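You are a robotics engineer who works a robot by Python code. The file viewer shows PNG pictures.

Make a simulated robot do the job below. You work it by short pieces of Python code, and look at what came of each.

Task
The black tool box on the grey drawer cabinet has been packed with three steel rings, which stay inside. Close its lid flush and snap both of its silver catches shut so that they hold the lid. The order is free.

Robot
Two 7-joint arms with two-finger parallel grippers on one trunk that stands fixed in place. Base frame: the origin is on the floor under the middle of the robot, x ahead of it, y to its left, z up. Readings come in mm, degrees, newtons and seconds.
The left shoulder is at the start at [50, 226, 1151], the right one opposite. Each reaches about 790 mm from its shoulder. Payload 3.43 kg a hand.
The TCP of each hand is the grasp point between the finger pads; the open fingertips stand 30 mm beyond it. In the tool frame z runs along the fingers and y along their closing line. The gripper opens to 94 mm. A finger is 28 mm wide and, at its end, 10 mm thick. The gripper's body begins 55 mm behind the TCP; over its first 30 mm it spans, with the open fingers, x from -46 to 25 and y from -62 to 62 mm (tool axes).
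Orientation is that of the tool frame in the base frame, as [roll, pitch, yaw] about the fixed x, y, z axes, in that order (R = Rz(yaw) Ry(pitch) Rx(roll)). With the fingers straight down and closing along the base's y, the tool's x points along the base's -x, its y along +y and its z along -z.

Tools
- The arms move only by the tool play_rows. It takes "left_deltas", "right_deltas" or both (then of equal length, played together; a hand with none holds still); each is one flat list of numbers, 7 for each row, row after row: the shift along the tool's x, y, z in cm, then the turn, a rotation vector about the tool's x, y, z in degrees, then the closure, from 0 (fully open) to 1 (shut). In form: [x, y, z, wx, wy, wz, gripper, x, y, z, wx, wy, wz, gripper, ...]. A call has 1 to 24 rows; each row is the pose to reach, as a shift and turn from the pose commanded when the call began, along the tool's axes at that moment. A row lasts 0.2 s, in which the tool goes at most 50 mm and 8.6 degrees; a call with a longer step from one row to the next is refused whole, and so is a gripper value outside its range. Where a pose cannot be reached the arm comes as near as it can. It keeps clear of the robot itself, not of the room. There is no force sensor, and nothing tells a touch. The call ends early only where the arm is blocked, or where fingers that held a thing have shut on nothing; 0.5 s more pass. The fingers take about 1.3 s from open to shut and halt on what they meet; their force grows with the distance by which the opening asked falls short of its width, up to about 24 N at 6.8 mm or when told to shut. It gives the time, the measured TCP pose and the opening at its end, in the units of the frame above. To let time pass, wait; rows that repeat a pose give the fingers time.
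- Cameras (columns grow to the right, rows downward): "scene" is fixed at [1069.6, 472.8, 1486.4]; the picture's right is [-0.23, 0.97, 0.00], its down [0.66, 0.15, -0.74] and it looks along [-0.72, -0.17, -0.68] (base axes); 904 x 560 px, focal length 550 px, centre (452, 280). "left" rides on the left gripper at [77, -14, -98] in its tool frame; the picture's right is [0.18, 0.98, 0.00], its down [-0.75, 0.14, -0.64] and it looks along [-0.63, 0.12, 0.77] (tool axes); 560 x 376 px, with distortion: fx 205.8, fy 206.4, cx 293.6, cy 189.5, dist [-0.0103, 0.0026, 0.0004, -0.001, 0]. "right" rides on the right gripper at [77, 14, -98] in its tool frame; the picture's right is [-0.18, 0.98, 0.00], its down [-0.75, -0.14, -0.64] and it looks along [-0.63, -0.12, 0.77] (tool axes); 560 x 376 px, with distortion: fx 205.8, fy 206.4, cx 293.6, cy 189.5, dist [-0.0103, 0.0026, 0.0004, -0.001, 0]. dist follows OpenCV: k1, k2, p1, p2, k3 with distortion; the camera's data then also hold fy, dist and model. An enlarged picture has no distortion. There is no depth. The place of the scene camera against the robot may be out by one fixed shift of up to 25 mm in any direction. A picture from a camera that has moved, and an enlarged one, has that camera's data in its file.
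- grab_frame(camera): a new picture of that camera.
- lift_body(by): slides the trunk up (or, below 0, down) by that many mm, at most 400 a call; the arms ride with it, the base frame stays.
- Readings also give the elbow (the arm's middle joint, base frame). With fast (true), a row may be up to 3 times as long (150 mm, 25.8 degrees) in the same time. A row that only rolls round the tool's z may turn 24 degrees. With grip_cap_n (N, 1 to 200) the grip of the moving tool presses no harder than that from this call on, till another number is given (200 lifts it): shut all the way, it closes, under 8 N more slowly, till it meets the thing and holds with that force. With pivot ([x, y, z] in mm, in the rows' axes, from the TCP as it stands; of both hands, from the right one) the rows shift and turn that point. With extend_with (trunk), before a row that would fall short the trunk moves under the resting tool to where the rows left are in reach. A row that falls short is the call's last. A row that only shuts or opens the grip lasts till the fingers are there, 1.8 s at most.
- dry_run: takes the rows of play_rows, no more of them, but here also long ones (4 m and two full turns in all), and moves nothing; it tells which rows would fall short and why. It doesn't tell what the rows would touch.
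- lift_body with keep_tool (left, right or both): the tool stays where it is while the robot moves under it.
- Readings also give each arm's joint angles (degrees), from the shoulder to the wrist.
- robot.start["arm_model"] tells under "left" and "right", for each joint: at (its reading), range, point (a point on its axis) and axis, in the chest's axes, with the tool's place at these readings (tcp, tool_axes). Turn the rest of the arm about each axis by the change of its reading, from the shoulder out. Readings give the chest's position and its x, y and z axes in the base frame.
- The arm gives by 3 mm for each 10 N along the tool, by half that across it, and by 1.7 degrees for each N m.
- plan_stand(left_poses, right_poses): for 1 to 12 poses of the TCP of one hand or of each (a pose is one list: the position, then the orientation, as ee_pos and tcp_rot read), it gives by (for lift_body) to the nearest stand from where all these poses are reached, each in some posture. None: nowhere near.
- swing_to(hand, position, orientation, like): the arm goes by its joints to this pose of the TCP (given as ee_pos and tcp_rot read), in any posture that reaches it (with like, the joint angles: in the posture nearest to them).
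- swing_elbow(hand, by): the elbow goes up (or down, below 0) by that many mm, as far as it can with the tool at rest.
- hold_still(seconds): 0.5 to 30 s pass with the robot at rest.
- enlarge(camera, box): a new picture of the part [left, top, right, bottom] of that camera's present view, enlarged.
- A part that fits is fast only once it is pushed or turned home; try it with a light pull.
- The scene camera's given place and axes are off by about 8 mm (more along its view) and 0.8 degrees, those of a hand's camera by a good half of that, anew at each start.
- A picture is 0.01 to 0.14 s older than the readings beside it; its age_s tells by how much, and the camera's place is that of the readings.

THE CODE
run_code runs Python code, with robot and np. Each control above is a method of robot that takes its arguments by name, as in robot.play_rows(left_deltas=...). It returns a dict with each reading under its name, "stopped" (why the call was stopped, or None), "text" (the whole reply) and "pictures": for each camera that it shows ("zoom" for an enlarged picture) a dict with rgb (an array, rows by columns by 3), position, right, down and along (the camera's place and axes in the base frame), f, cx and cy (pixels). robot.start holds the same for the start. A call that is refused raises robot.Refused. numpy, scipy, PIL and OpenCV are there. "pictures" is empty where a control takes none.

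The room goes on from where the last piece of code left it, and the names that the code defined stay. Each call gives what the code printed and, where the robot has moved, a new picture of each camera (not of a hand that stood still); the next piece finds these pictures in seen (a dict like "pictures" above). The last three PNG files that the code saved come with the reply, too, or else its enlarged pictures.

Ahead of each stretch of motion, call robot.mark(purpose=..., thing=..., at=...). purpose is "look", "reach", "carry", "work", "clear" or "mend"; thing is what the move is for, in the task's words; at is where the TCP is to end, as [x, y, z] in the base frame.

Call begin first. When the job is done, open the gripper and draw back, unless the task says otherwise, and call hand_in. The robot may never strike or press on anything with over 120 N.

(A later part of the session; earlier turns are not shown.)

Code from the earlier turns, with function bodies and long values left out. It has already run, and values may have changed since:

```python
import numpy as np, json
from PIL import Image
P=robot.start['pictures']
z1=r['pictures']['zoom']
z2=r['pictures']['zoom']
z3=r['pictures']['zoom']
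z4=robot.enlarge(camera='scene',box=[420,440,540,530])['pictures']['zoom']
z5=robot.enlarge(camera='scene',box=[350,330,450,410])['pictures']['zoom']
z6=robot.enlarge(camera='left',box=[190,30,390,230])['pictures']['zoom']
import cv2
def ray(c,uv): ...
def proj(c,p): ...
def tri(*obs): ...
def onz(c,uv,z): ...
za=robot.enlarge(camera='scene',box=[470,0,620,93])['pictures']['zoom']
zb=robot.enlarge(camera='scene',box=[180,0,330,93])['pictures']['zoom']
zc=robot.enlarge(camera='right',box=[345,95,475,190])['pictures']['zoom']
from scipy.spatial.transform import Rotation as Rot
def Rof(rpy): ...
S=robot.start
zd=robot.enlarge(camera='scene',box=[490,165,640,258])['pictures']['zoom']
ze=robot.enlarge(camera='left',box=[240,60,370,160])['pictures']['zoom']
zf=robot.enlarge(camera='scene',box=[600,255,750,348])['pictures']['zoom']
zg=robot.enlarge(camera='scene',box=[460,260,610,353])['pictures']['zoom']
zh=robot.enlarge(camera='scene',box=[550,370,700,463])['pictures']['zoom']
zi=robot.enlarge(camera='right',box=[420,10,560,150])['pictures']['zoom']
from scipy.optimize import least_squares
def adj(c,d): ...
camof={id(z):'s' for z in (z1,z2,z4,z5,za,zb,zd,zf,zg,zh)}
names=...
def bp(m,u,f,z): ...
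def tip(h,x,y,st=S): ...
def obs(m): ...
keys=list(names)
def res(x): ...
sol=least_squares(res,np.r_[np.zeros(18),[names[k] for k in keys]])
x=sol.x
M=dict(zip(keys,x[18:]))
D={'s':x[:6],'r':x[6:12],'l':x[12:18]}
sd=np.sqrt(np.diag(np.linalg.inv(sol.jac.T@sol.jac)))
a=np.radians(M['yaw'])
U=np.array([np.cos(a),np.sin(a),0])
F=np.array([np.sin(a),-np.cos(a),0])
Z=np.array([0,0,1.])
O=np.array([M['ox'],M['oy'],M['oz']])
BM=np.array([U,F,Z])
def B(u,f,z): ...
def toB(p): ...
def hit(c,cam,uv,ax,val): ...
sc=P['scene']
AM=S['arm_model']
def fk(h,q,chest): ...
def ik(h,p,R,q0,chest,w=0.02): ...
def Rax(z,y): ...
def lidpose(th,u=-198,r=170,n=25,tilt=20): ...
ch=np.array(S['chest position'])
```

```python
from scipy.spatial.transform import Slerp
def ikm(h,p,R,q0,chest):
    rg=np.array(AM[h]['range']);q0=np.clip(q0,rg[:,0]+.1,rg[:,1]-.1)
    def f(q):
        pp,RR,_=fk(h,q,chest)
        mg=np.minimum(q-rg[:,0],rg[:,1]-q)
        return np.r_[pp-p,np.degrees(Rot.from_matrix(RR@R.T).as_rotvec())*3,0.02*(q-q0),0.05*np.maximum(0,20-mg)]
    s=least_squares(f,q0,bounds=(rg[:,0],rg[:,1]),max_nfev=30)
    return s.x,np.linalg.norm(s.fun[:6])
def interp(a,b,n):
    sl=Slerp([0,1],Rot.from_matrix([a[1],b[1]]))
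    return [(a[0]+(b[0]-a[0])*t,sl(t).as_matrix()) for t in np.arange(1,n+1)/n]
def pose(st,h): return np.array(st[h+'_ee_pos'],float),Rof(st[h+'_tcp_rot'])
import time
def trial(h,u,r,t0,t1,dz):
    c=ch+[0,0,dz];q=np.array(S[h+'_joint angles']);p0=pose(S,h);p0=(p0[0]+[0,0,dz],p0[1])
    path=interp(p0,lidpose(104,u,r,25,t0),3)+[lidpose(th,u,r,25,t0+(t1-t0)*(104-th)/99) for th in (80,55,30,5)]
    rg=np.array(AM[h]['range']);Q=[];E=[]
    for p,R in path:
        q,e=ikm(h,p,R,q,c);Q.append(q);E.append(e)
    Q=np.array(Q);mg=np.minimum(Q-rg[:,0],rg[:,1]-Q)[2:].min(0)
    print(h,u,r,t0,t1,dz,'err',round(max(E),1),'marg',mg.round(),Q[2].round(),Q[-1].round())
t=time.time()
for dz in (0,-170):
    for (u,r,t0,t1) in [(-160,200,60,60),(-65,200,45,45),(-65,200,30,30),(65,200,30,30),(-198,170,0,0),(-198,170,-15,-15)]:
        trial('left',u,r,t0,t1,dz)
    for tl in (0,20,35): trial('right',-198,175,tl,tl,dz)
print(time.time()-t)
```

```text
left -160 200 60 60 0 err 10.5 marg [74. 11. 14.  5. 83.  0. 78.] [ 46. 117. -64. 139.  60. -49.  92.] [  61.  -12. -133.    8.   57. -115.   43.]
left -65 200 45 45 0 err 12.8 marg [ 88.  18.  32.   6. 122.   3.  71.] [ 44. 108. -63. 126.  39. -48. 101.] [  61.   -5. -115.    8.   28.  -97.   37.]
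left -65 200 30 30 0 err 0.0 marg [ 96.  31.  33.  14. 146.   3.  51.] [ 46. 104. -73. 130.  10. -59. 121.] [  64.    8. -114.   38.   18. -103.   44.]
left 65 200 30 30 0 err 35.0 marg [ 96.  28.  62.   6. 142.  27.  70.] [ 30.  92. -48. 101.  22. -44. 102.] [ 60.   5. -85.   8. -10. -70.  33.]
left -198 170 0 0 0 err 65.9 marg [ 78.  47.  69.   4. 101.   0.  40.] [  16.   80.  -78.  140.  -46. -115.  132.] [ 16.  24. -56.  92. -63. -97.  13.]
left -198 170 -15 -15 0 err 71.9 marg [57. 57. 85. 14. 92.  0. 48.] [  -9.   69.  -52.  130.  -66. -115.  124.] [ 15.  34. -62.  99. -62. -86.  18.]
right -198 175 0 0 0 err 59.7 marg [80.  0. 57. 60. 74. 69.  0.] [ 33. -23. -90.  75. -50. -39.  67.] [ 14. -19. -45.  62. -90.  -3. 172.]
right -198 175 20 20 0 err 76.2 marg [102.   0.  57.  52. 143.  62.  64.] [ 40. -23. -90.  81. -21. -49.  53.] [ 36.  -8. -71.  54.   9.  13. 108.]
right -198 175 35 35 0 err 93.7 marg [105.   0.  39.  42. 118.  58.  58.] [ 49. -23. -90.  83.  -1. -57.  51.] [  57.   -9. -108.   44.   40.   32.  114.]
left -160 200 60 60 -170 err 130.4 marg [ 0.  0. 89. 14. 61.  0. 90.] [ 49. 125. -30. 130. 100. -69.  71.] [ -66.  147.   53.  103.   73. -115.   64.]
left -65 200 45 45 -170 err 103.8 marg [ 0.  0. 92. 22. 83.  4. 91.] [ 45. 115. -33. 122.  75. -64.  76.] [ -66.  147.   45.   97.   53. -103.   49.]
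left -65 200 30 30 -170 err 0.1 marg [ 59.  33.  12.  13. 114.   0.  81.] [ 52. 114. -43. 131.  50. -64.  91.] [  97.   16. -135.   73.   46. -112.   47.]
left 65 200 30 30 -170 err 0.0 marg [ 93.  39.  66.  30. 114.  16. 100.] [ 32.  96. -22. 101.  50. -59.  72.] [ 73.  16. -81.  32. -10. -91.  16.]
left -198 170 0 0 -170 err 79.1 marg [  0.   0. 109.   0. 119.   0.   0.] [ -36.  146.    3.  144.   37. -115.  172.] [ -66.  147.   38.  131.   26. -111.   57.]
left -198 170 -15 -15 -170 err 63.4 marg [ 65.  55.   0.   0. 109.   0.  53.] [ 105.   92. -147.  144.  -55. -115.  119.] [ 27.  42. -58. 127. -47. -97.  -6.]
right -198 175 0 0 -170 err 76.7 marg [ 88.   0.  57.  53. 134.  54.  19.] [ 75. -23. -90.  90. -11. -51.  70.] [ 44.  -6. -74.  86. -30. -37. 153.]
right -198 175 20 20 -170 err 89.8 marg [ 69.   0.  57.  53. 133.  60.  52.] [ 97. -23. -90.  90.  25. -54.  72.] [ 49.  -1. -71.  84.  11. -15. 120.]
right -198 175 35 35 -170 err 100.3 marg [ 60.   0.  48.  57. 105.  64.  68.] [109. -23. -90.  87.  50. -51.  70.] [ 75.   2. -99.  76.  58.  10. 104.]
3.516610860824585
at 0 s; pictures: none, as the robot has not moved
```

```python
def trial(h,u,r,t0,t1,dz,verbose=False):
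    c=ch+[0,0,dz];q=np.array(S[h+'_joint angles']);p0=pose(S,h);p0=(p0[0]+[0,0,dz],p0[1])
    path=interp(p0,lidpose(104,u,r,25,t0),6)+[lidpose(th,u,r,25,t0+(t1-t0)*(104-th)/99) for th in (92,80,68,55,42,30,18,5)]
    rg=np.array(AM[h]['range']);Q=[];E=[]
    for p,R in path:
        q,e=ikm(h,p,R,q,c);Q.append(q);E.append(e)
        if verbose: print(p.round(),q.round(),round(e,1))
    Q=np.array(Q);mg=np.minimum(Q-rg[:,0],rg[:,1]-Q)[2:].min(0)
    print(h,u,r,t0,t1,dz,'err',round(max(E),1),'marg',mg.round(),Q[5].round(),Q[-1].round())
for dz in (60,0,-70):
    for t0 in (55,75,90):
        for t1 in (0,15,30):
            trial('left',-186,193,t0,t1,dz)
```

```text
left -186 193 55 0 60 err 0.0 marg [78. 24.  4.  0. 62.  0. 56.] [ 48. 110. -84. 143.  25. -52. 115.] [  64.   11. -137.   73.   12. -112.   65.]
left -186 193 55 15 60 err 0.0 marg [78. 24.  7.  1. 62.  0. 57.] [ 48. 110. -84. 143.  25. -52. 115.] [  64.    4. -137.   62.   31. -113.   67.]
left -186 193 55 30 60 err 0.0 marg [77. 21.  9.  1. 62.  2. 57.] [ 48. 110. -84. 143.  25. -52. 115.] [  62.   -2. -136.   46.   44. -112.   63.]
left -186 193 75 0 60 err 0.0 marg [80. 26.  6.  7. 52.  0. 62.] [ 33. 113. -63. 133.  71. -41.  83.] [  64.   11. -137.   73.   13. -112.   66.]
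left -186 193 75 15 60 err 0.0 marg [79. 26.  7.  8. 52.  1. 65.] [ 33. 113. -63. 133.  71. -41.  83.] [  64.    4. -138.   62.   31. -112.   67.]
left -186 193 75 30 60 err 0.0 marg [78. 21.  9.  9. 52.  2. 67.] [ 33. 113. -63. 133.  71. -41.  83.] [  62.   -2. -137.   46.   45. -112.   63.]
left -186 193 90 0 60 err 0.0 marg [80. 29.  6. 15. 47.  0. 65.] [ 25. 111. -52. 123. 102. -46.  57.] [  64.   11. -137.   73.   13. -112.   66.]
left -186 193 90 15 60 err 0.0 marg [78. 27.  7. 16. 47.  2. 68.] [ 25. 111. -52. 123. 102. -46.  57.] [  65.    4. -138.   62.   32. -112.   67.]
left -186 193 90 30 60 err 0.0 marg [77. 21.  9. 17. 47.  3. 70.] [ 25. 111. -52. 123. 102. -46.  57.] [  62.   -2. -137.   46.   45. -112.   63.]
left -186 193 55 0 0 err 14.2 marg [65. 22.  0.  0. 57.  0. 57.] [ 47. 118. -68. 144.  49. -50. 102.] [  78.   10. -145.   88.   25. -115.   71.]
left -186 193 55 15 0 err 11.2 marg [64. 22.  3.  0. 57.  0. 60.] [ 47. 118. -68. 144.  49. -50. 102.] [  78.    4. -144.   77.   43. -115.   72.]
left -186 193 55 30 0 err 9.7 marg [63. 22.  3.  0. 57.  0. 62.] [ 47. 118. -68. 144.  49. -50. 102.] [  77.   -1. -144.   64.   58. -115.   70.]
left -186 193 75 0 0 err 0.0 marg [64. 25.  0.  5. 49.  0. 61.] [ 36. 120. -54. 135.  87. -45.  75.] [  78.   10. -145.   88.   25. -115.   71.]
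left -186 193 75 15 0 err 0.0 marg [64. 25.  3.  6. 49.  0. 64.] [ 36. 120. -54. 135.  87. -45.  75.] [  78.    4. -144.   77.   43. -115.   72.]
left -186 193 75 30 0 err 0.0 marg [65. 22.  3.  7. 49.  0. 67.] [ 36. 120. -54. 135.  87. -45.  75.] [  77.   -1. -144.   64.   58. -115.   70.]
left -186 193 90 0 0 err 0.0 marg [64. 28.  1. 13. 43.  0. 64.] [ 29. 117. -47. 124. 111. -53.  54.] [  78.   10. -145.   88.   25. -115.   71.]
left -186 193 90 15 0 err 0.0 marg [66. 27.  3. 15. 43.  0. 68.] [ 29. 117. -47. 124. 111. -53.  54.] [  78.    4. -144.   77.   43. -115.   72.]
left -186 193 90 30 0 err 0.0 marg [66. 22.  3. 16. 43.  0. 71.] [ 29. 117. -47. 124. 111. -53.  54.] [  77.   -1. -144.   64.   58. -115.   70.]
left -186 193 55 0 -70 err 12.9 marg [50. 20.  0.  0. 53.  0. 61.] [ 49. 125. -52. 144.  73. -54.  89.] [  92.   10. -147.  101.   34. -115.   72.]
left -186 193 55 15 -70 err 9.4 marg [49. 20.  0.  0. 53.  0. 64.] [ 49. 125. -52. 144.  73. -54.  89.] [  92.    4. -147.   91.   53. -115.   75.]
left -186 193 55 30 -70 err 9.4 marg [49. 20.  0.  0. 53.  0. 67.] [ 49. 125. -52. 144.  73. -54.  89.] [  91.   -1. -147.   79.   68. -115.   73.]
left -186 193 75 0 -70 err 104.3 marg [ 0.  0. 99.  7. 45.  2. 63.] [ 40. 126. -44. 133. 103. -54.  66.] [-66. 147.  29. 126.  22. -90.  62.]
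left -186 193 75 15 -70 err 120.5 marg [ 0.  0. 96.  8. 45.  3. 66.] [ 40. 126. -44. 133. 103. -54.  66.] [-66. 147.  35. 123.  37. -93.  63.]
left -186 193 75 30 -70 err 136.3 marg [ 0.  0. 94.  9. 45.  3. 70.] [ 40. 126. -44. 133. 103. -54.  66.] [-66. 147.  39. 119.  51. -95.  66.]
left -186 193 90 0 -70 err 104.3 marg [ 0.  0. 97. 15. 40.  2. 66.] [ 34. 121. -39. 122. 120. -64.  53.] [-66. 147.  29. 126.  22. -90.  62.]
left -186 193 90 15 -70 err 120.5 marg [ 0.  0. 95. 17. 40.  3. 70.] [ 34. 121. -39. 122. 120. -64.  53.] [-66. 147.  35. 123.  37. -93.  63.]
left -186 193 90 30 -70 err 136.3 marg [ 0.  0. 93. 19. 40.  4. 74.] [ 34. 121. -39. 122. 120. -64.  53.] [-66. 147.  39. 119.  51. -95.  66.]
at 0 s; pictures: none, as the robot has not moved
```

```python
CMD={h:pose(S,h) for h in('left','right')}
def rows(h,path):
    p0,R0=CMD[h];out=[]
    for p,R,w in path:
        out+=list(R0.T@(p-p0)/10)+list(np.degrees(Rot.from_matrix(R0.T@R).as_rotvec()))+[float(np.clip(1-w/94,0,1))]
    return [float(v) for v in out]
def dry(h,path): return robot.dry_run(**{h+'_deltas':rows(h,path)})
def play(h,path,**k):
    global last
    r=robot.play_rows(**{h+'_deltas':rows(h,path)},**k);last=r
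    m=pose(r,h);e=m[0]-path[-1][0];ea=np.degrees(Rot.from_matrix(m[1]@path[-1][1].T).as_rotvec())
    print('stopped',r['stopped'],'t',r['t'],'TCP(box)',toB(m[0]).round(1),'err(box)',(BM@e).round(1),(BM@ea).round(1),'w',r[h+'_gripper_width'],'q',r[h+'_joint angles'],'chest',r['chest position'])
    CMD[h]=(path[-1][0],path[-1][1]) if r['stopped'] is None else m
    return r
def lidpose2(th,u,r,n,tilt,lag=0):
    p,R=lidpose(th,u,r,n,tilt)
    return p,R@Rot.from_euler('x',lag,degrees=True).as_matrix()
print(lidpose2(5,-198,190,25,20,15)[1][:,2])
def lp(s,t0,t1,lag):
    return lidpose2(104-99*s,-186-12*s,204-12*s,25,t0+(t1-t0)*s,lag*s)
for t0,t1,lag in [(75,20,0),(75,20,15),(75,35,15),(90,30,20),(70,0,15)]:
    path=[(p,R,94) for p,R in interp(CMD['left'],lp(0,t0,t1,lag),6)]+[(*lp(s,t0,t1,lag),70) for s in np.linspace(0,1,16)[1:]]
    print(t0,t1,lag,dry('left',path)['text'])
```

```text
[ 0.426  0.858 -0.287]
75 20 0 every row is in reach
75 20 15 every row is in reach
75 35 15 every row is in reach
90 30 20 every row is in reach
70 0 15 every row is in reach
at 0 s; pictures: scene
```

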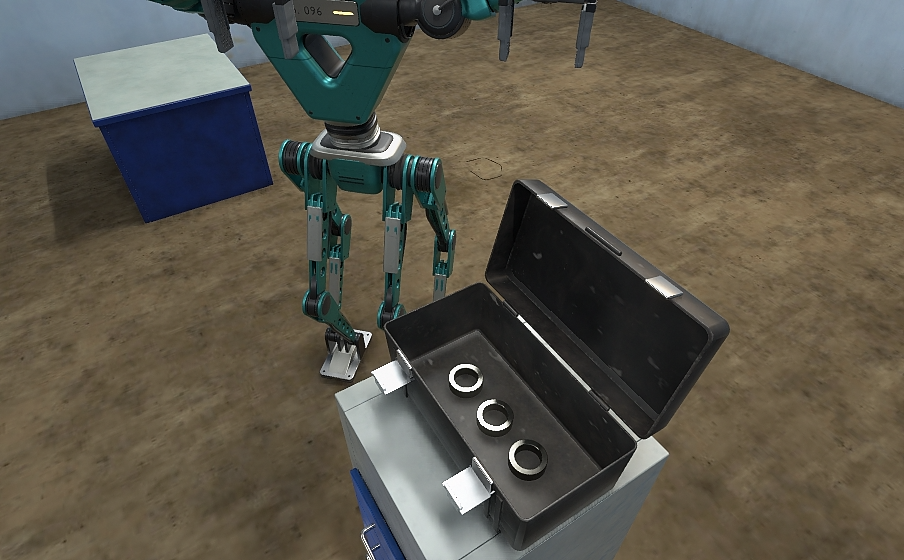

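```python
for t0,t1,lag in [(60,60,0),(50,50,0),(60,40,0),(65,35,0),(70,30,0)]:
    path=[(p,R,94) for p,R in interp(CMD['left'],lp(0,t0,t1,lag),6)]+[(*lp(s,t0,t1,lag),70) for s in np.linspace(0,1,16)[1:]]
    print(t0,t1,lag,dry('left',path)['text'])
def LP(th,u,r,n):
    t=np.radians(th);return O+u*U+r*(np.cos(t)*F+np.sin(t)*Z)+n*(-np.sin(t)*F+np.cos(t)*Z)
def draw(c,cam,lines,name,scale=1):
    im=np.ascontiguousarray(c['rgb']).copy()
    if scale!=1: im=cv2.resize(im,None,fx=scale,fy=scale,interpolation=cv2.INTER_CUBIC)
    cc=adj(c,D[cam]) if cam else c
    for L,col in lines:
        pts=np.array([proj(cc,p) for p in L])*scale
        cv2.polylines(im,[(pts*16).astype(np.int32)],False,col,1,cv2.LINE_AA,4)
    Image.fromarray(im).save(name)
def rr(a,r0,r1,rad):
    out=[]
    for cx,cy,a0 in [(a-rad,r1-rad,0),(-a+rad,r1-rad,90),(-a+rad,r0+rad,180),(a-rad,r0+rad,270)]:
        for t in np.radians(np.linspace(a0,a0+90,6)): out.append((cx+rad*np.cos(t),cy+rad*np.sin(t)))
    return out+out[:1]
lines=[([LP(104,u,r,0) for u,r in rr(199,2,210,14)],(255,0,0)),([LP(104,u,r,50) for u,r in rr(199,10,208,14)],(0,255,0)),([LP(0,u,r,0) for u,r in rr(199,2,210,14)],(0,200,255))]
draw(z2,'s',lines,'a.png',1.5);draw(ze,'l',lines,'b.png',2)
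```

```text
60 60 0 left hand would fall short: row 20, 21 (row 20: joint 3, 6 at its end (1 is at the shoulder); short by 4.0 mm and 2.0 degrees; another posture of the arm reaches the last pose; with extend_with the robot looks for a place from which the rows are in reach)
50 50 0 left hand would fall short: row 5, 6, 7, 8, 9, 10, 21 (row 5: joint 4 at its end (1 is at the shoulder); short by 10.0 mm and 3.0 degrees; another posture of the arm reaches the last pose; with extend_with the robot looks for a place from which the rows are in reach)
60 40 0 every row is in reach
65 35 0 every row is in reach
70 30 0 every row is in reach
at 0 s; pictures: scene, a.png, b.png
```

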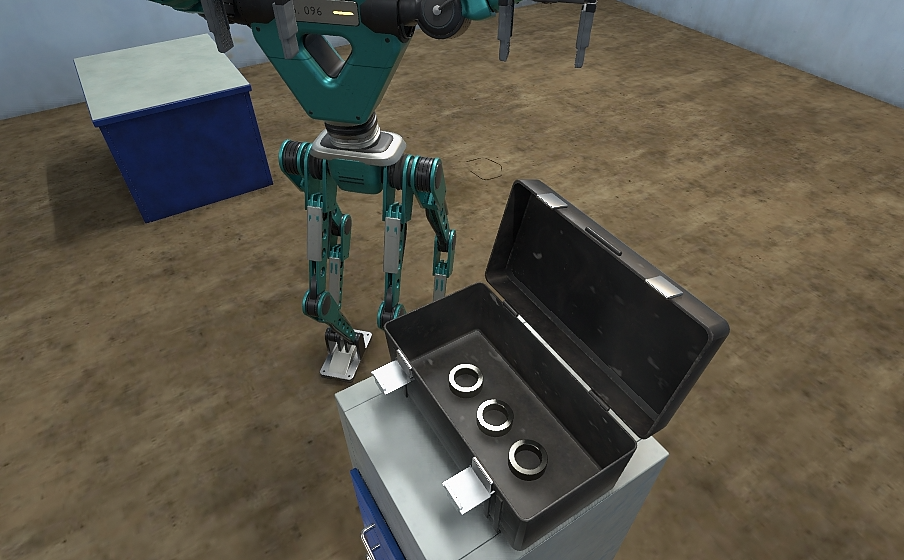

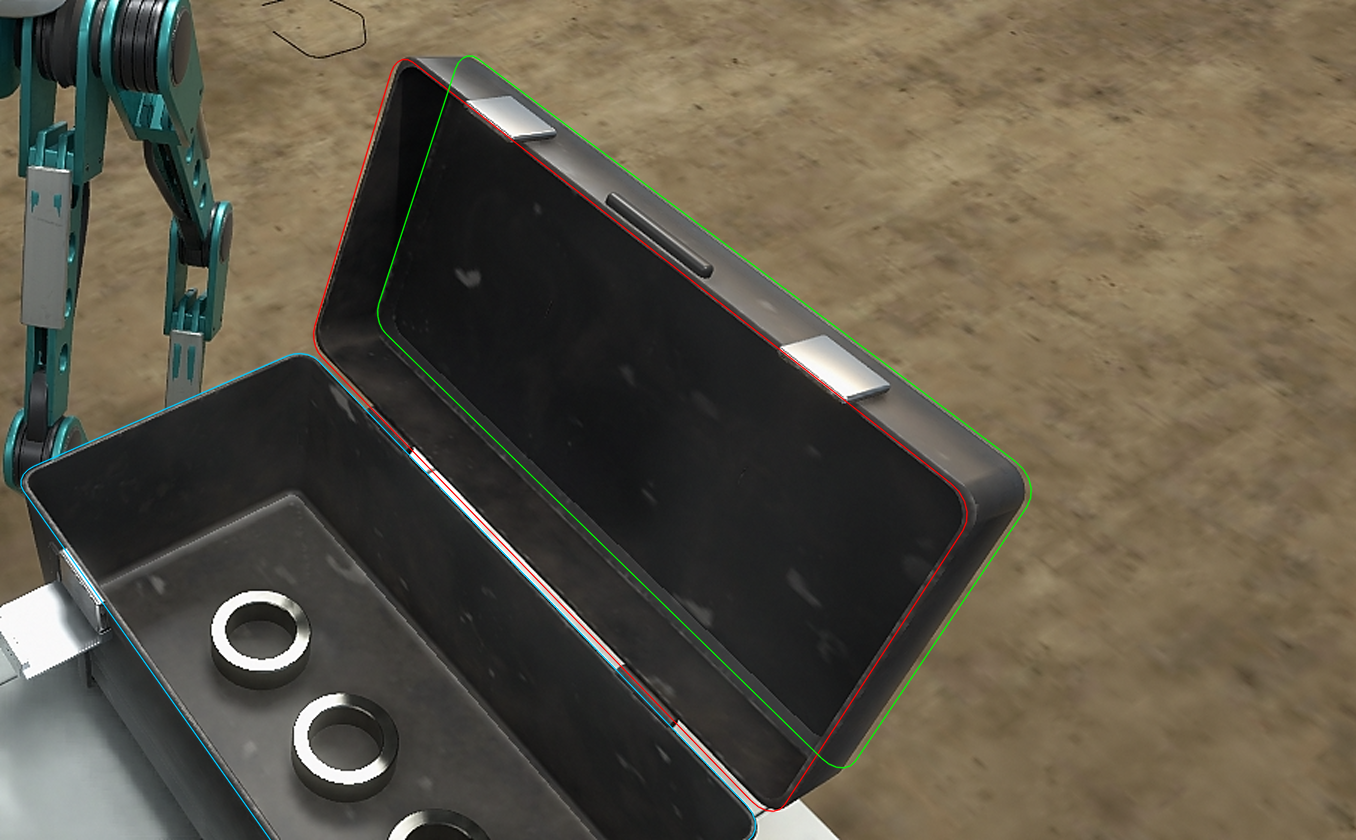

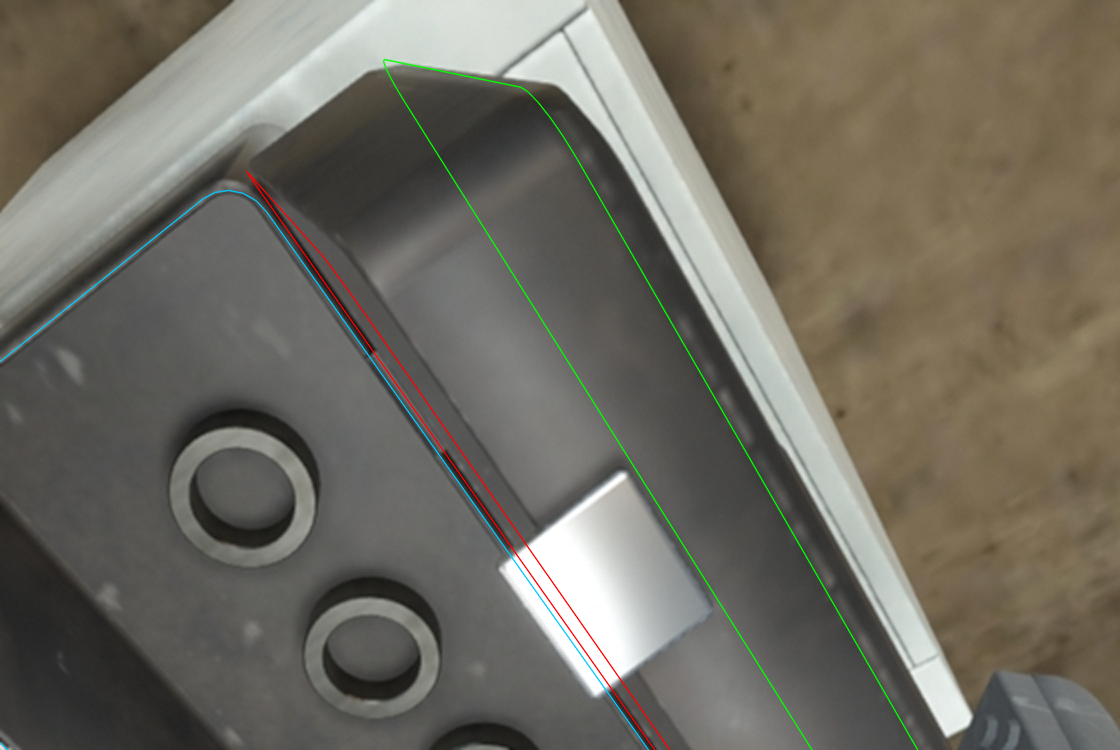

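```python
def ease(t): return 0.5-0.5*np.cos(np.pi*np.clip(t,0,1))
def bez(P_,t):
    P_=[np.array(p,float) for p in P_]
    while len(P_)>1: P_=[a*(1-t)+b*t for a,b in zip(P_[:-1],P_[1:])]
    return P_[0]
def slerp(Ra,Rb,t): return Slerp([0,1],Rot.from_matrix([Ra,Rb]))(float(np.clip(t,0,1))).as_matrix()
g=lidpose(104,-187,200,30,65);pre=LP(104,-192,300,30)
p0,R0=CMD['left'];n=12
path=[(bez([p0,pre,g[0]],ease(i/n)),slerp(R0,g[1],ease(i/(n-1))),94) for i in range(1,n+1)]
print(dry('left',path)['text'])
print([round(np.degrees(Rot.from_matrix(a[1].T@b[1]).magnitude()),1) for a,b in zip(path[:-1],path[1:])])
robot.mark(purpose='reach',thing='lid of the tool box',at=g[0].round().tolist())
r=play('left',path)
```

```text
every row is in reach
[np.float64(3.3), np.float64(5.2), np.float64(6.6), np.float64(7.6), np.float64(7.9), np.float64(7.6), np.float64(6.6), np.float64(5.2), np.float64(3.3), np.float64(1.1), np.float64(0.0)]
stopped None t 2.7 TCP(box) [-185.6  -76.2  188.5] err(box) [1.4 1.3 1.7] [ 0.1  0.2 -0. ] w 93.9 q [44.7, 121.1, -62.0, 141.2, 68.0, -46.8, 87.9] chest [1.0, 0.3, 1152.4]
at 3 s; pictures: scene, left
```

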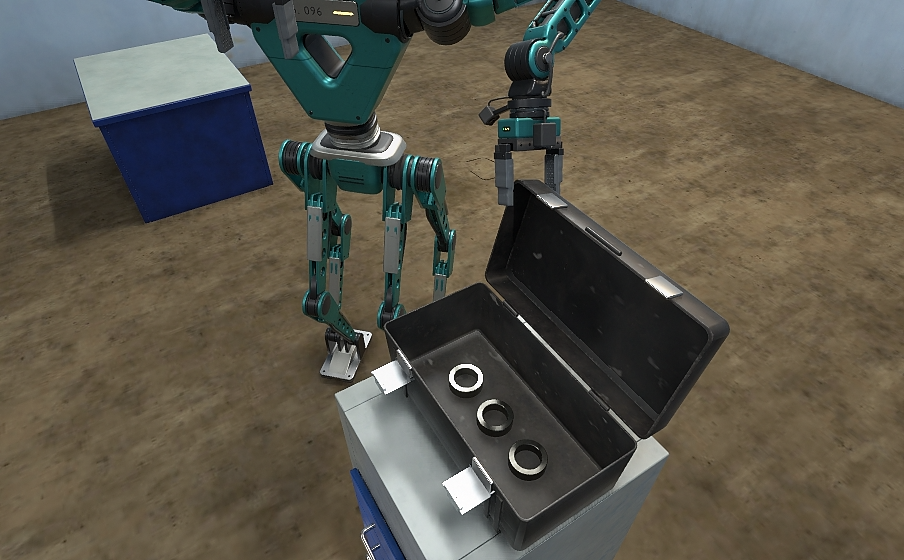

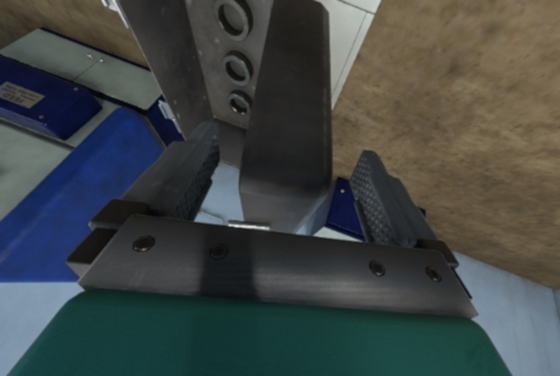

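```python
y1=robot.enlarge(camera='left',box=[170,90,410,250])['pictures']['zoom']
y2=robot.enlarge(camera='scene',box=[430,10,650,230])['pictures']['zoom']
st1=last
lines=[([LP(104,u,r,0) for u,r in rr(199,2,210,14) if u<0],(255,0,0)),([LP(104,u,r,50) for u,r in rr(199,10,208,14) if u<0],(0,255,0))]
p,R=pose(last,'left')
for s in(-1,1): lines.append(([p+R@[x,47*s,z] for x,z in [(14,0),(14,30),(-14,30),(-14,0)]],(255,255,0)))
draw(y1,'l',lines,'a.png',2);draw(y2,'s',lines,'b.png',1.6)
```

```text
at 3 s; pictures: a.png, b.png
```

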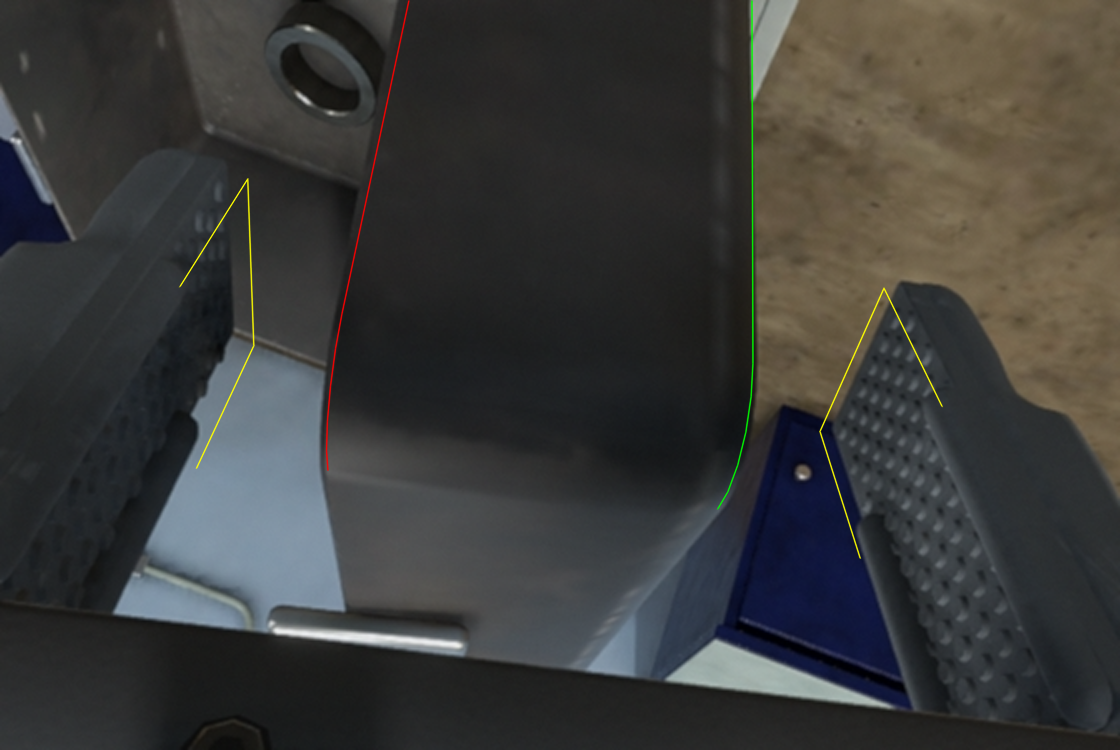

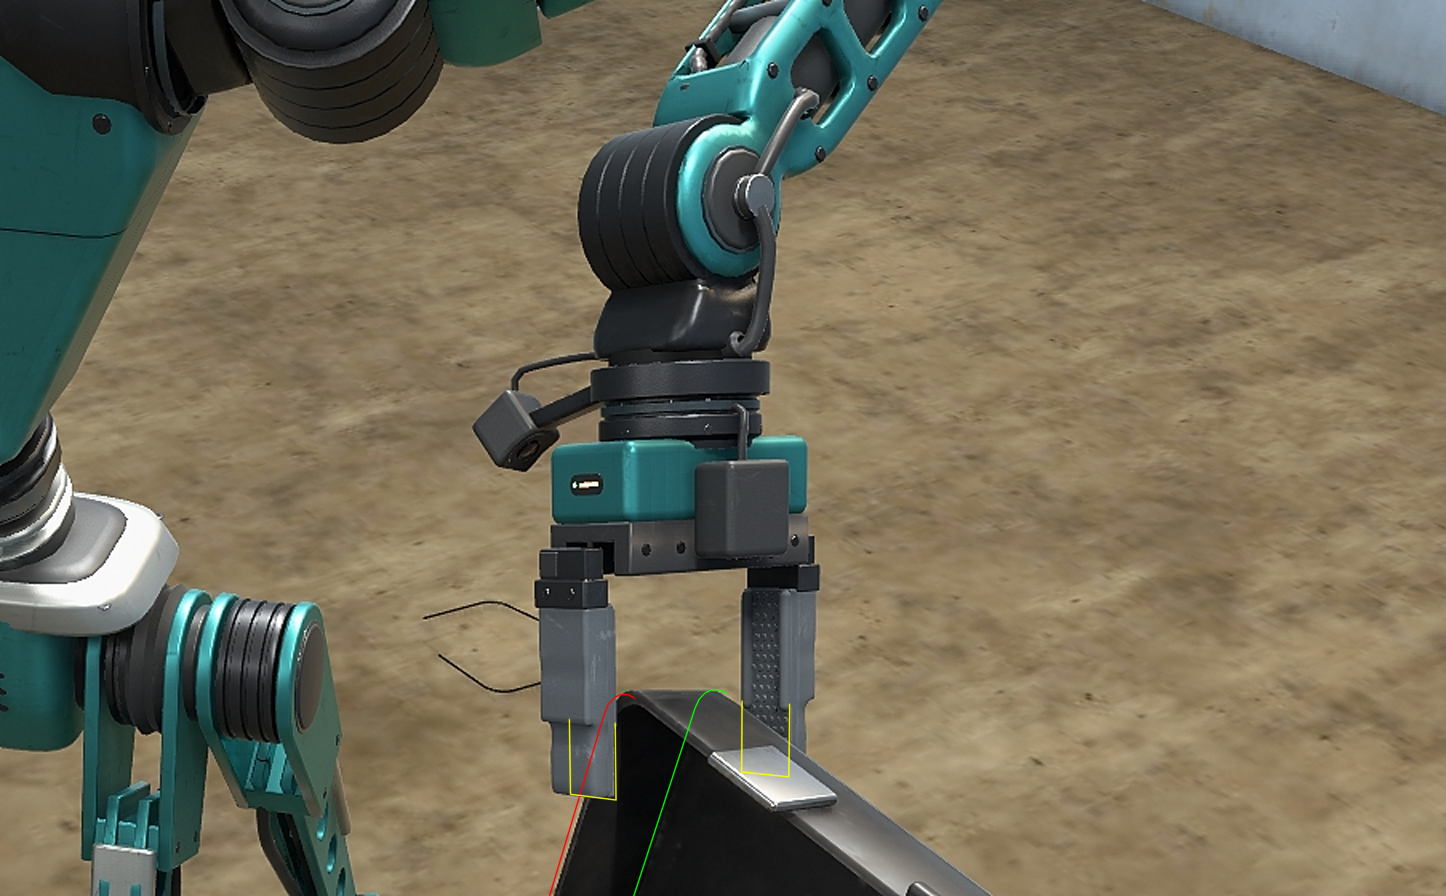

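```python
def trap(t,a=0.22):
    t=np.clip(t,0,1);v=1/(1-a)
    return v*t*t/(2*a) if t<a else (1-v*(1-t)**2/(2*a) if t>1-a else v*(t-a/2))
def lq(s): return lidpose(104-99.2*s,-187-15*s,200,29,65-30*s)
n=22
path=[(*g,58)]+[(*lq(trap(i/n)),58) for i in range(1,n+1)]
d=dry('left',path)['text'];print(d)
print([round(float(np.degrees(Rot.from_matrix(a[1].T@b[1]).magnitude())),1) for a,b in zip(path[:-1],path[1:])])
if 'every row' in d:
    robot.mark(purpose='work',thing='lid of the tool box',at=path[-1][0].round().tolist())
    r=play('left',path)
```

```text
every row is in reach
[0.6, 1.9, 3.1, 4.4, 5.6, 6.0, 6.0, 6.0, 6.0, 6.0, 6.0, 6.0, 6.0, 6.0, 6.0, 6.0, 6.0, 5.6, 4.4, 3.1, 1.9, 0.6]
stopped stopped in row 11 (left hand): the held thing left the tool; the commanded pose is now the measured one t 6.0 TCP(box) [-193.6   60.6  192.6] err(box) [   8.4 -136.3  147. ] [-59.3 -10.8  15.5] w 58.0 q [96.3, 55.3, -106.0, 126.2, 60.8, -115.1, 103.6] chest [0.0, 0.4, 1153.2]
at 6 s; pictures: scene, left
```

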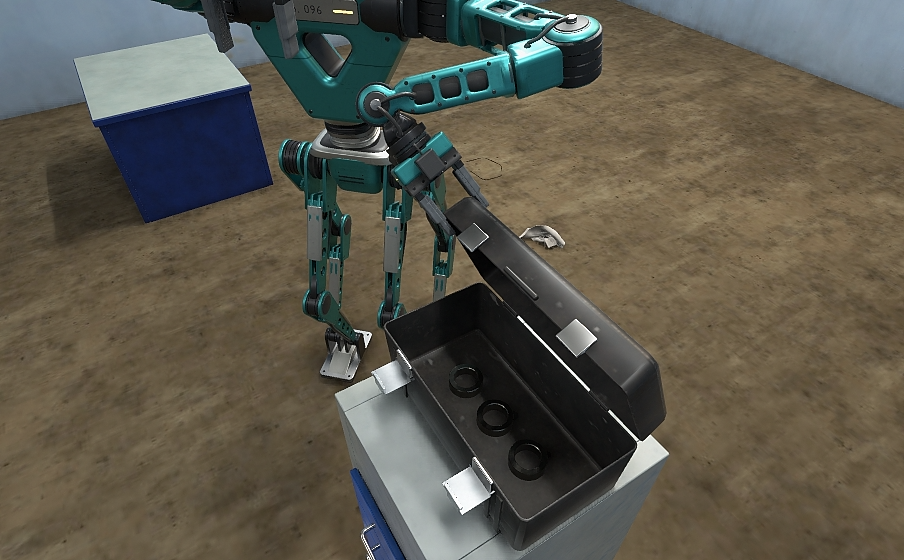

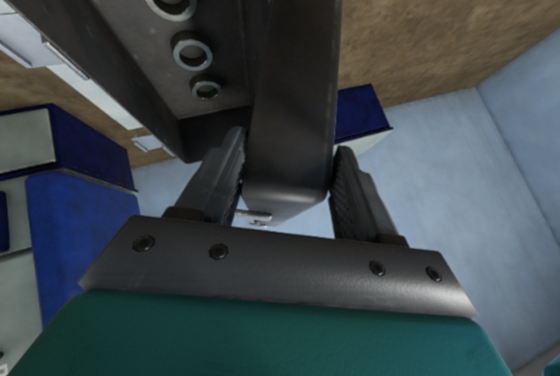

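```python
y1=robot.enlarge(camera='left',box=[190,90,390,230])['pictures']['zoom']
y2=robot.enlarge(camera='scene',box=[380,110,690,460])['pictures']['zoom']
p,R=pose(last,'left')
th=np.degrees(np.arctan2(-R[:,1]@F,R[2,1]));print(th,(104-th)/99.2, toB(lq((104-th)/99.2)[0]),toB(p))
lines=[([LP(th,u,r,0) for u,r in rr(199,2,210,14)],(255,0,0)),([LP(th,u,r,50) for u,r in rr(199,10,208,14)],(0,255,0)),([LP(0,u,r,0) for u,r in rr(199,2,210,14)],(0,200,255))]
draw(y1,'l',lines,'a.png',2);draw(y2,'s',lines,'b.png',1.6)
```

```text
64.61731660045015 0.39700285685030084 [-192.955   59.532  193.124] [-193.609   60.584  192.595]
at 6 s; pictures: a.png, b.png
```

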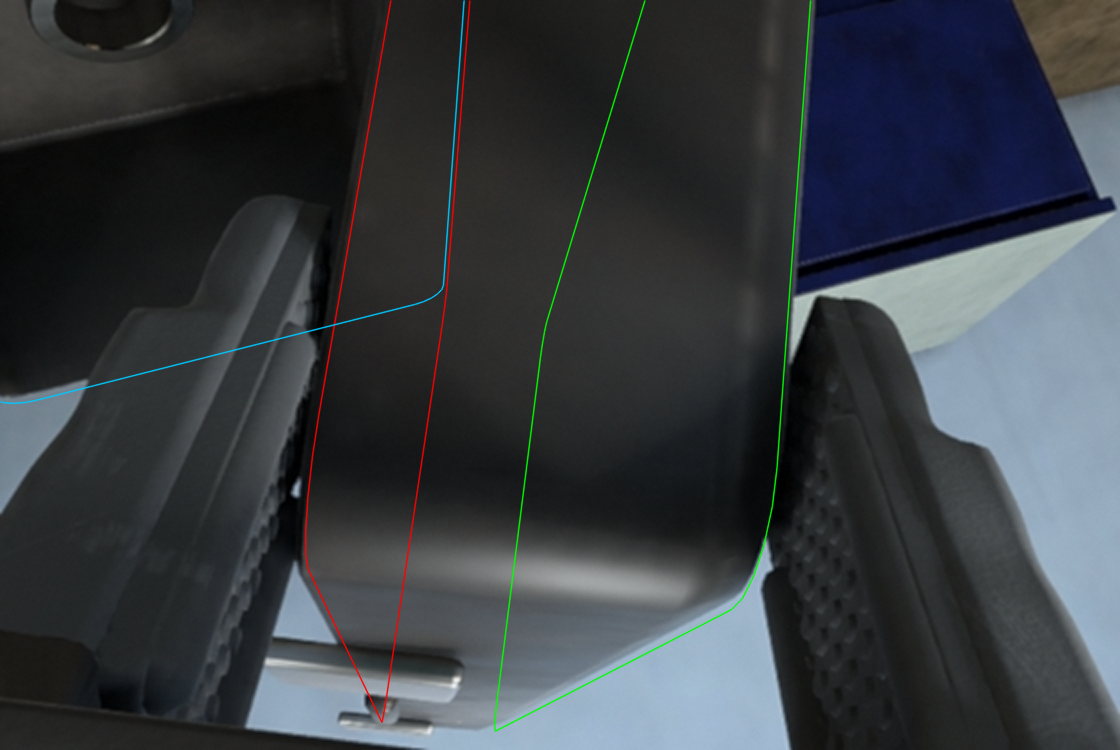

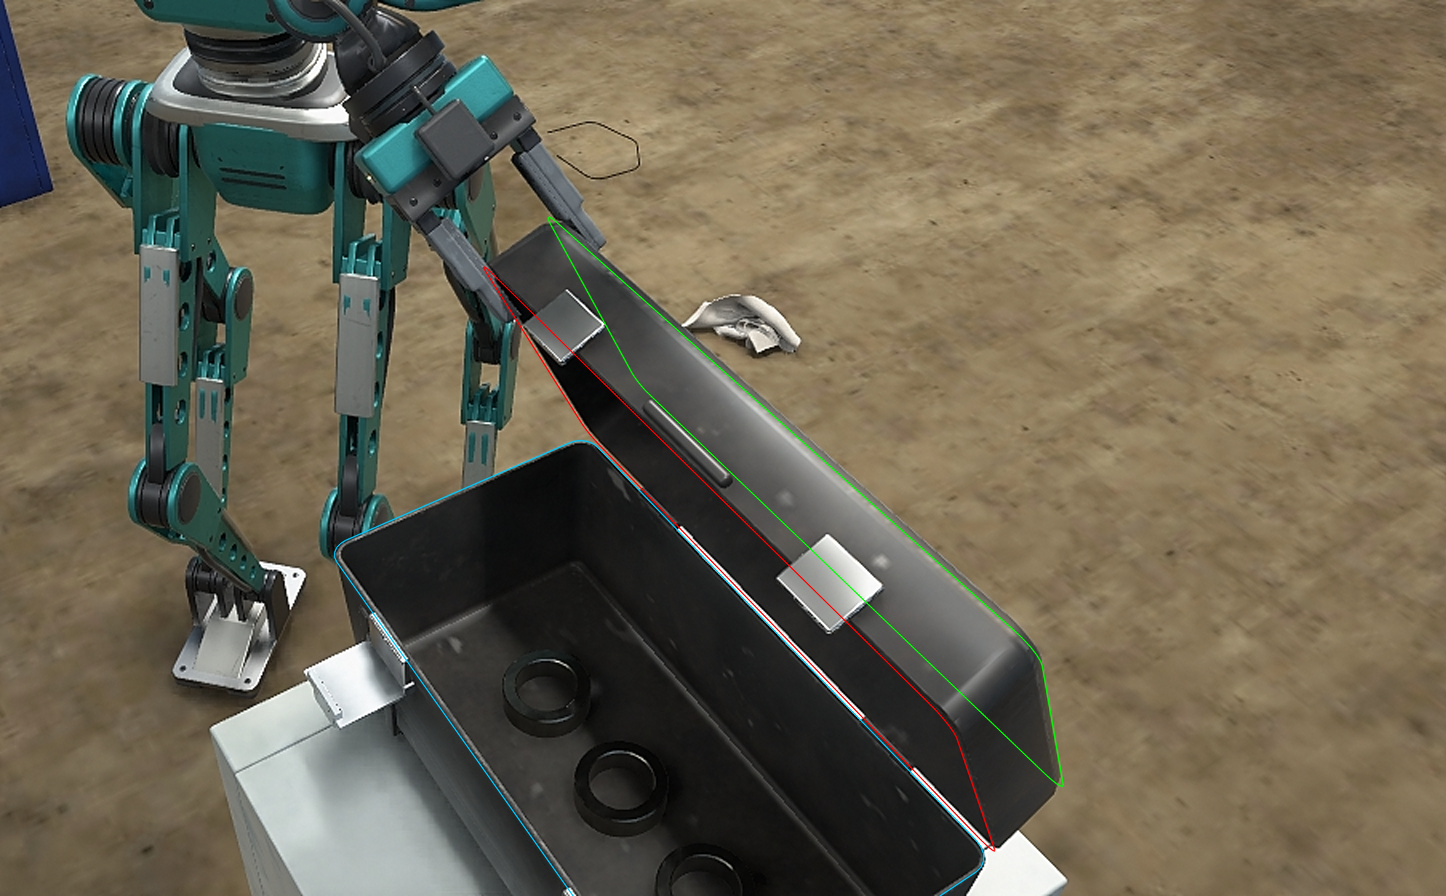

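```python
n=15;s0=0.40
path=[(*lq(s0+(1-s0)*trap(i/n,0.25)),58) for i in range(1,n+1)]
d=dry('left',path)['text'];print(d)
print([round(float(np.degrees(Rot.from_matrix(a[1].T@b[1]).magnitude())),1) for a,b in zip(path[:-1],path[1:])])
if 'every row' in d:
    robot.mark(purpose='work',thing='lid of the tool box',at=path[-1][0].round().tolist())
    r=play('left',path)
    y1=robot.enlarge(camera='left',box=[150,70,390,230])['pictures']['zoom']
    y2=robot.enlarge(camera='scene',box=[290,240,480,410])['pictures']['zoom']
```

```text
every row is in reach
[2.2, 3.7, 5.1, 5.5, 5.5, 5.5, 5.5, 5.5, 5.5, 5.5, 5.1, 3.7, 2.2, 0.7]
stopped None t 9.5 TCP(box) [-201.1  196.9   44.7] err(box) [ 0.9 -0.  -0.9] [-0.  -0.3  0.2] w 58.5 q [77.0, -5.5, -146.6, 59.3, 67.4, -114.8, 69.3] chest [0.5, 0.2, 1153.2]
at 9 s; pictures: scene, left, 041_zoom.png, 042_zoom.png
```

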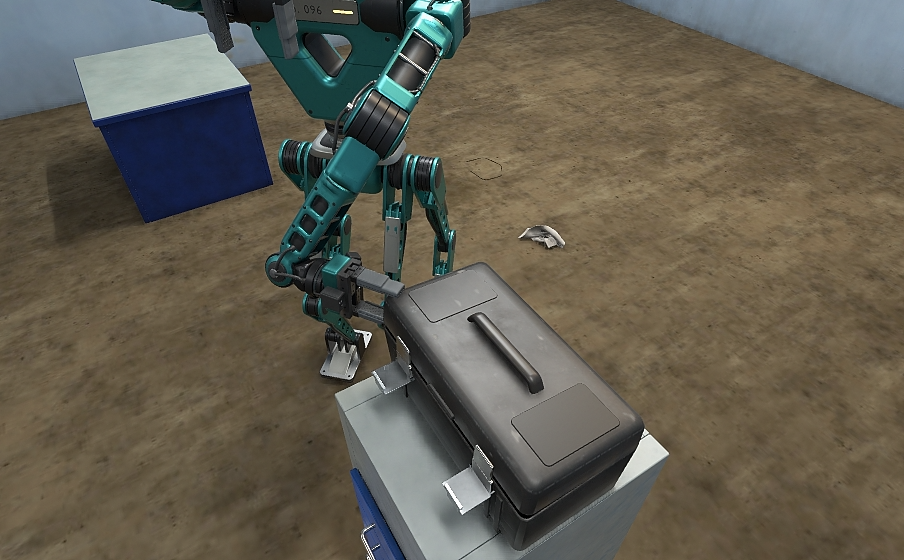

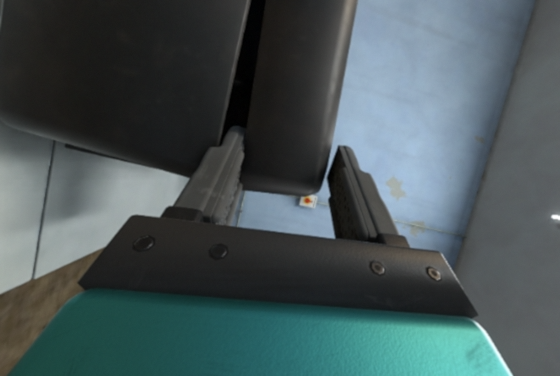

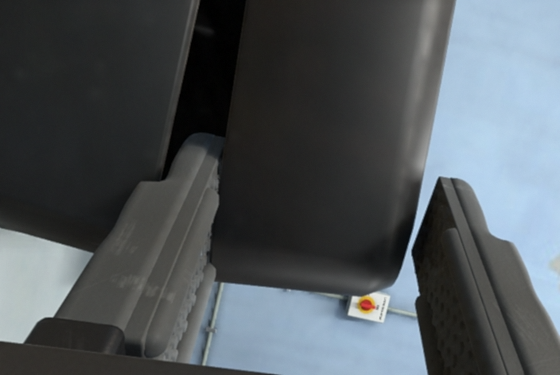

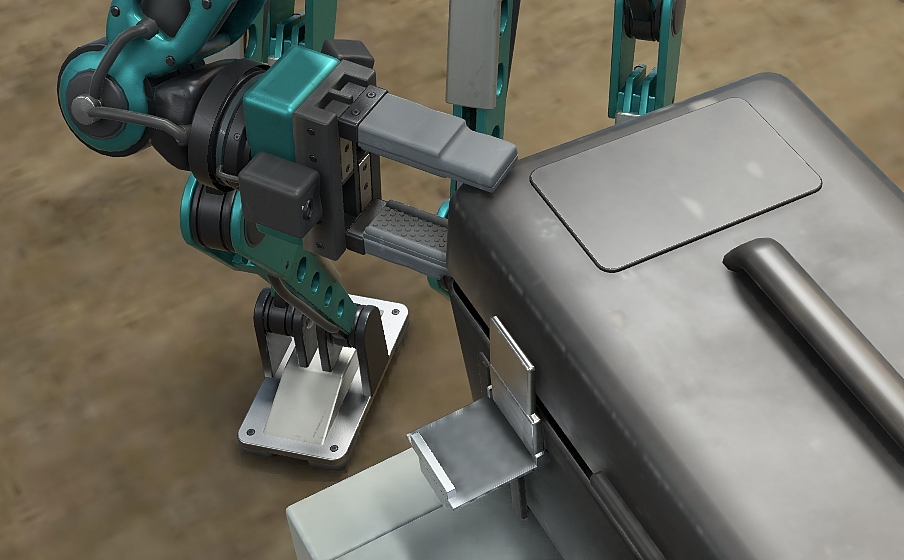

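```python
y3=robot.enlarge(camera='scene',box=[410,435,540,525])['pictures']['zoom']
y4=robot.enlarge(camera='scene',box=[345,325,445,410])['pictures']['zoom']
def boxpts(lo,hi,step=6):
    g_=[np.linspace(l,h,max(2,int(np.ceil((h-l)/step))+1)) for l,h in zip(lo,hi)]
    G=np.stack(np.meshgrid(*g_,indexing='ij'),-1).reshape(-1,3)
    return G[(np.isclose(G,lo)|np.isclose(G,hi)).any(1)]
def handboxes(w):
    h=w/2
    return dict(tipm=([-14,-h-10,0],[14,-h,30]),tipp=([-14,h,0],[14,h+10,30]),shm=([-15,-h-15,-55],[15,-h,0]),shp=([-15,h,-55],[15,h+15,0]),
      rail=([-23,-57,-77],[23,57,-55]),teal=([-25,-56,-112],[25,56,-77]),mot=([-46,-19,-110],[-23,19,-68]),cam=([66,-30,-126],[103,3,-90]))
def edges(lo,hi):
    import itertools
    C=[np.array(c) for c in itertools.product(*zip(lo,hi))]
    return [(a,b) for i,a in enumerate(C) for b in C[i+1:] if (a!=b).sum()==1]
p,R=pose(last,'left')
lines=[([p+R@a,p+R@b],(255,255,0)) for lo,hi in handboxes(58.5).values() for a,b in edges(lo,hi)]
pts=fk('left',last['left_joint angles'],np.array(last['chest position']));print(pts[0],p)
lines.append((list(pts[2][1:]),(255,0,0)))
y5=robot.enlarge(camera='scene',box=[240,90,480,350])['pictures']['zoom']
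cc=adj(y5,D['s'])
for c_,r_ in [(pts[2][5],45),(pts[2][4],45),(pts[2][3],50),((pts[2][5]+pts[2][4])/2,35),(p-130*R[:,2],42)]:
    lines.append(([c_+r_*(np.cos(t)*cc['right']+np.sin(t)*cc['down']) for t in np.linspace(0,6.29,30)],(255,0,255)))
draw(y5,'s',lines,'c.png',1.7)
Image.fromarray(y3['rgb']).save('a.png');Image.fromarray(y4['rgb']).save('b.png')
```

```text
[477.594 223.697 827.357] [477.9 224.  827.5]
at 9 s; pictures: c.png, a.png, b.png
```

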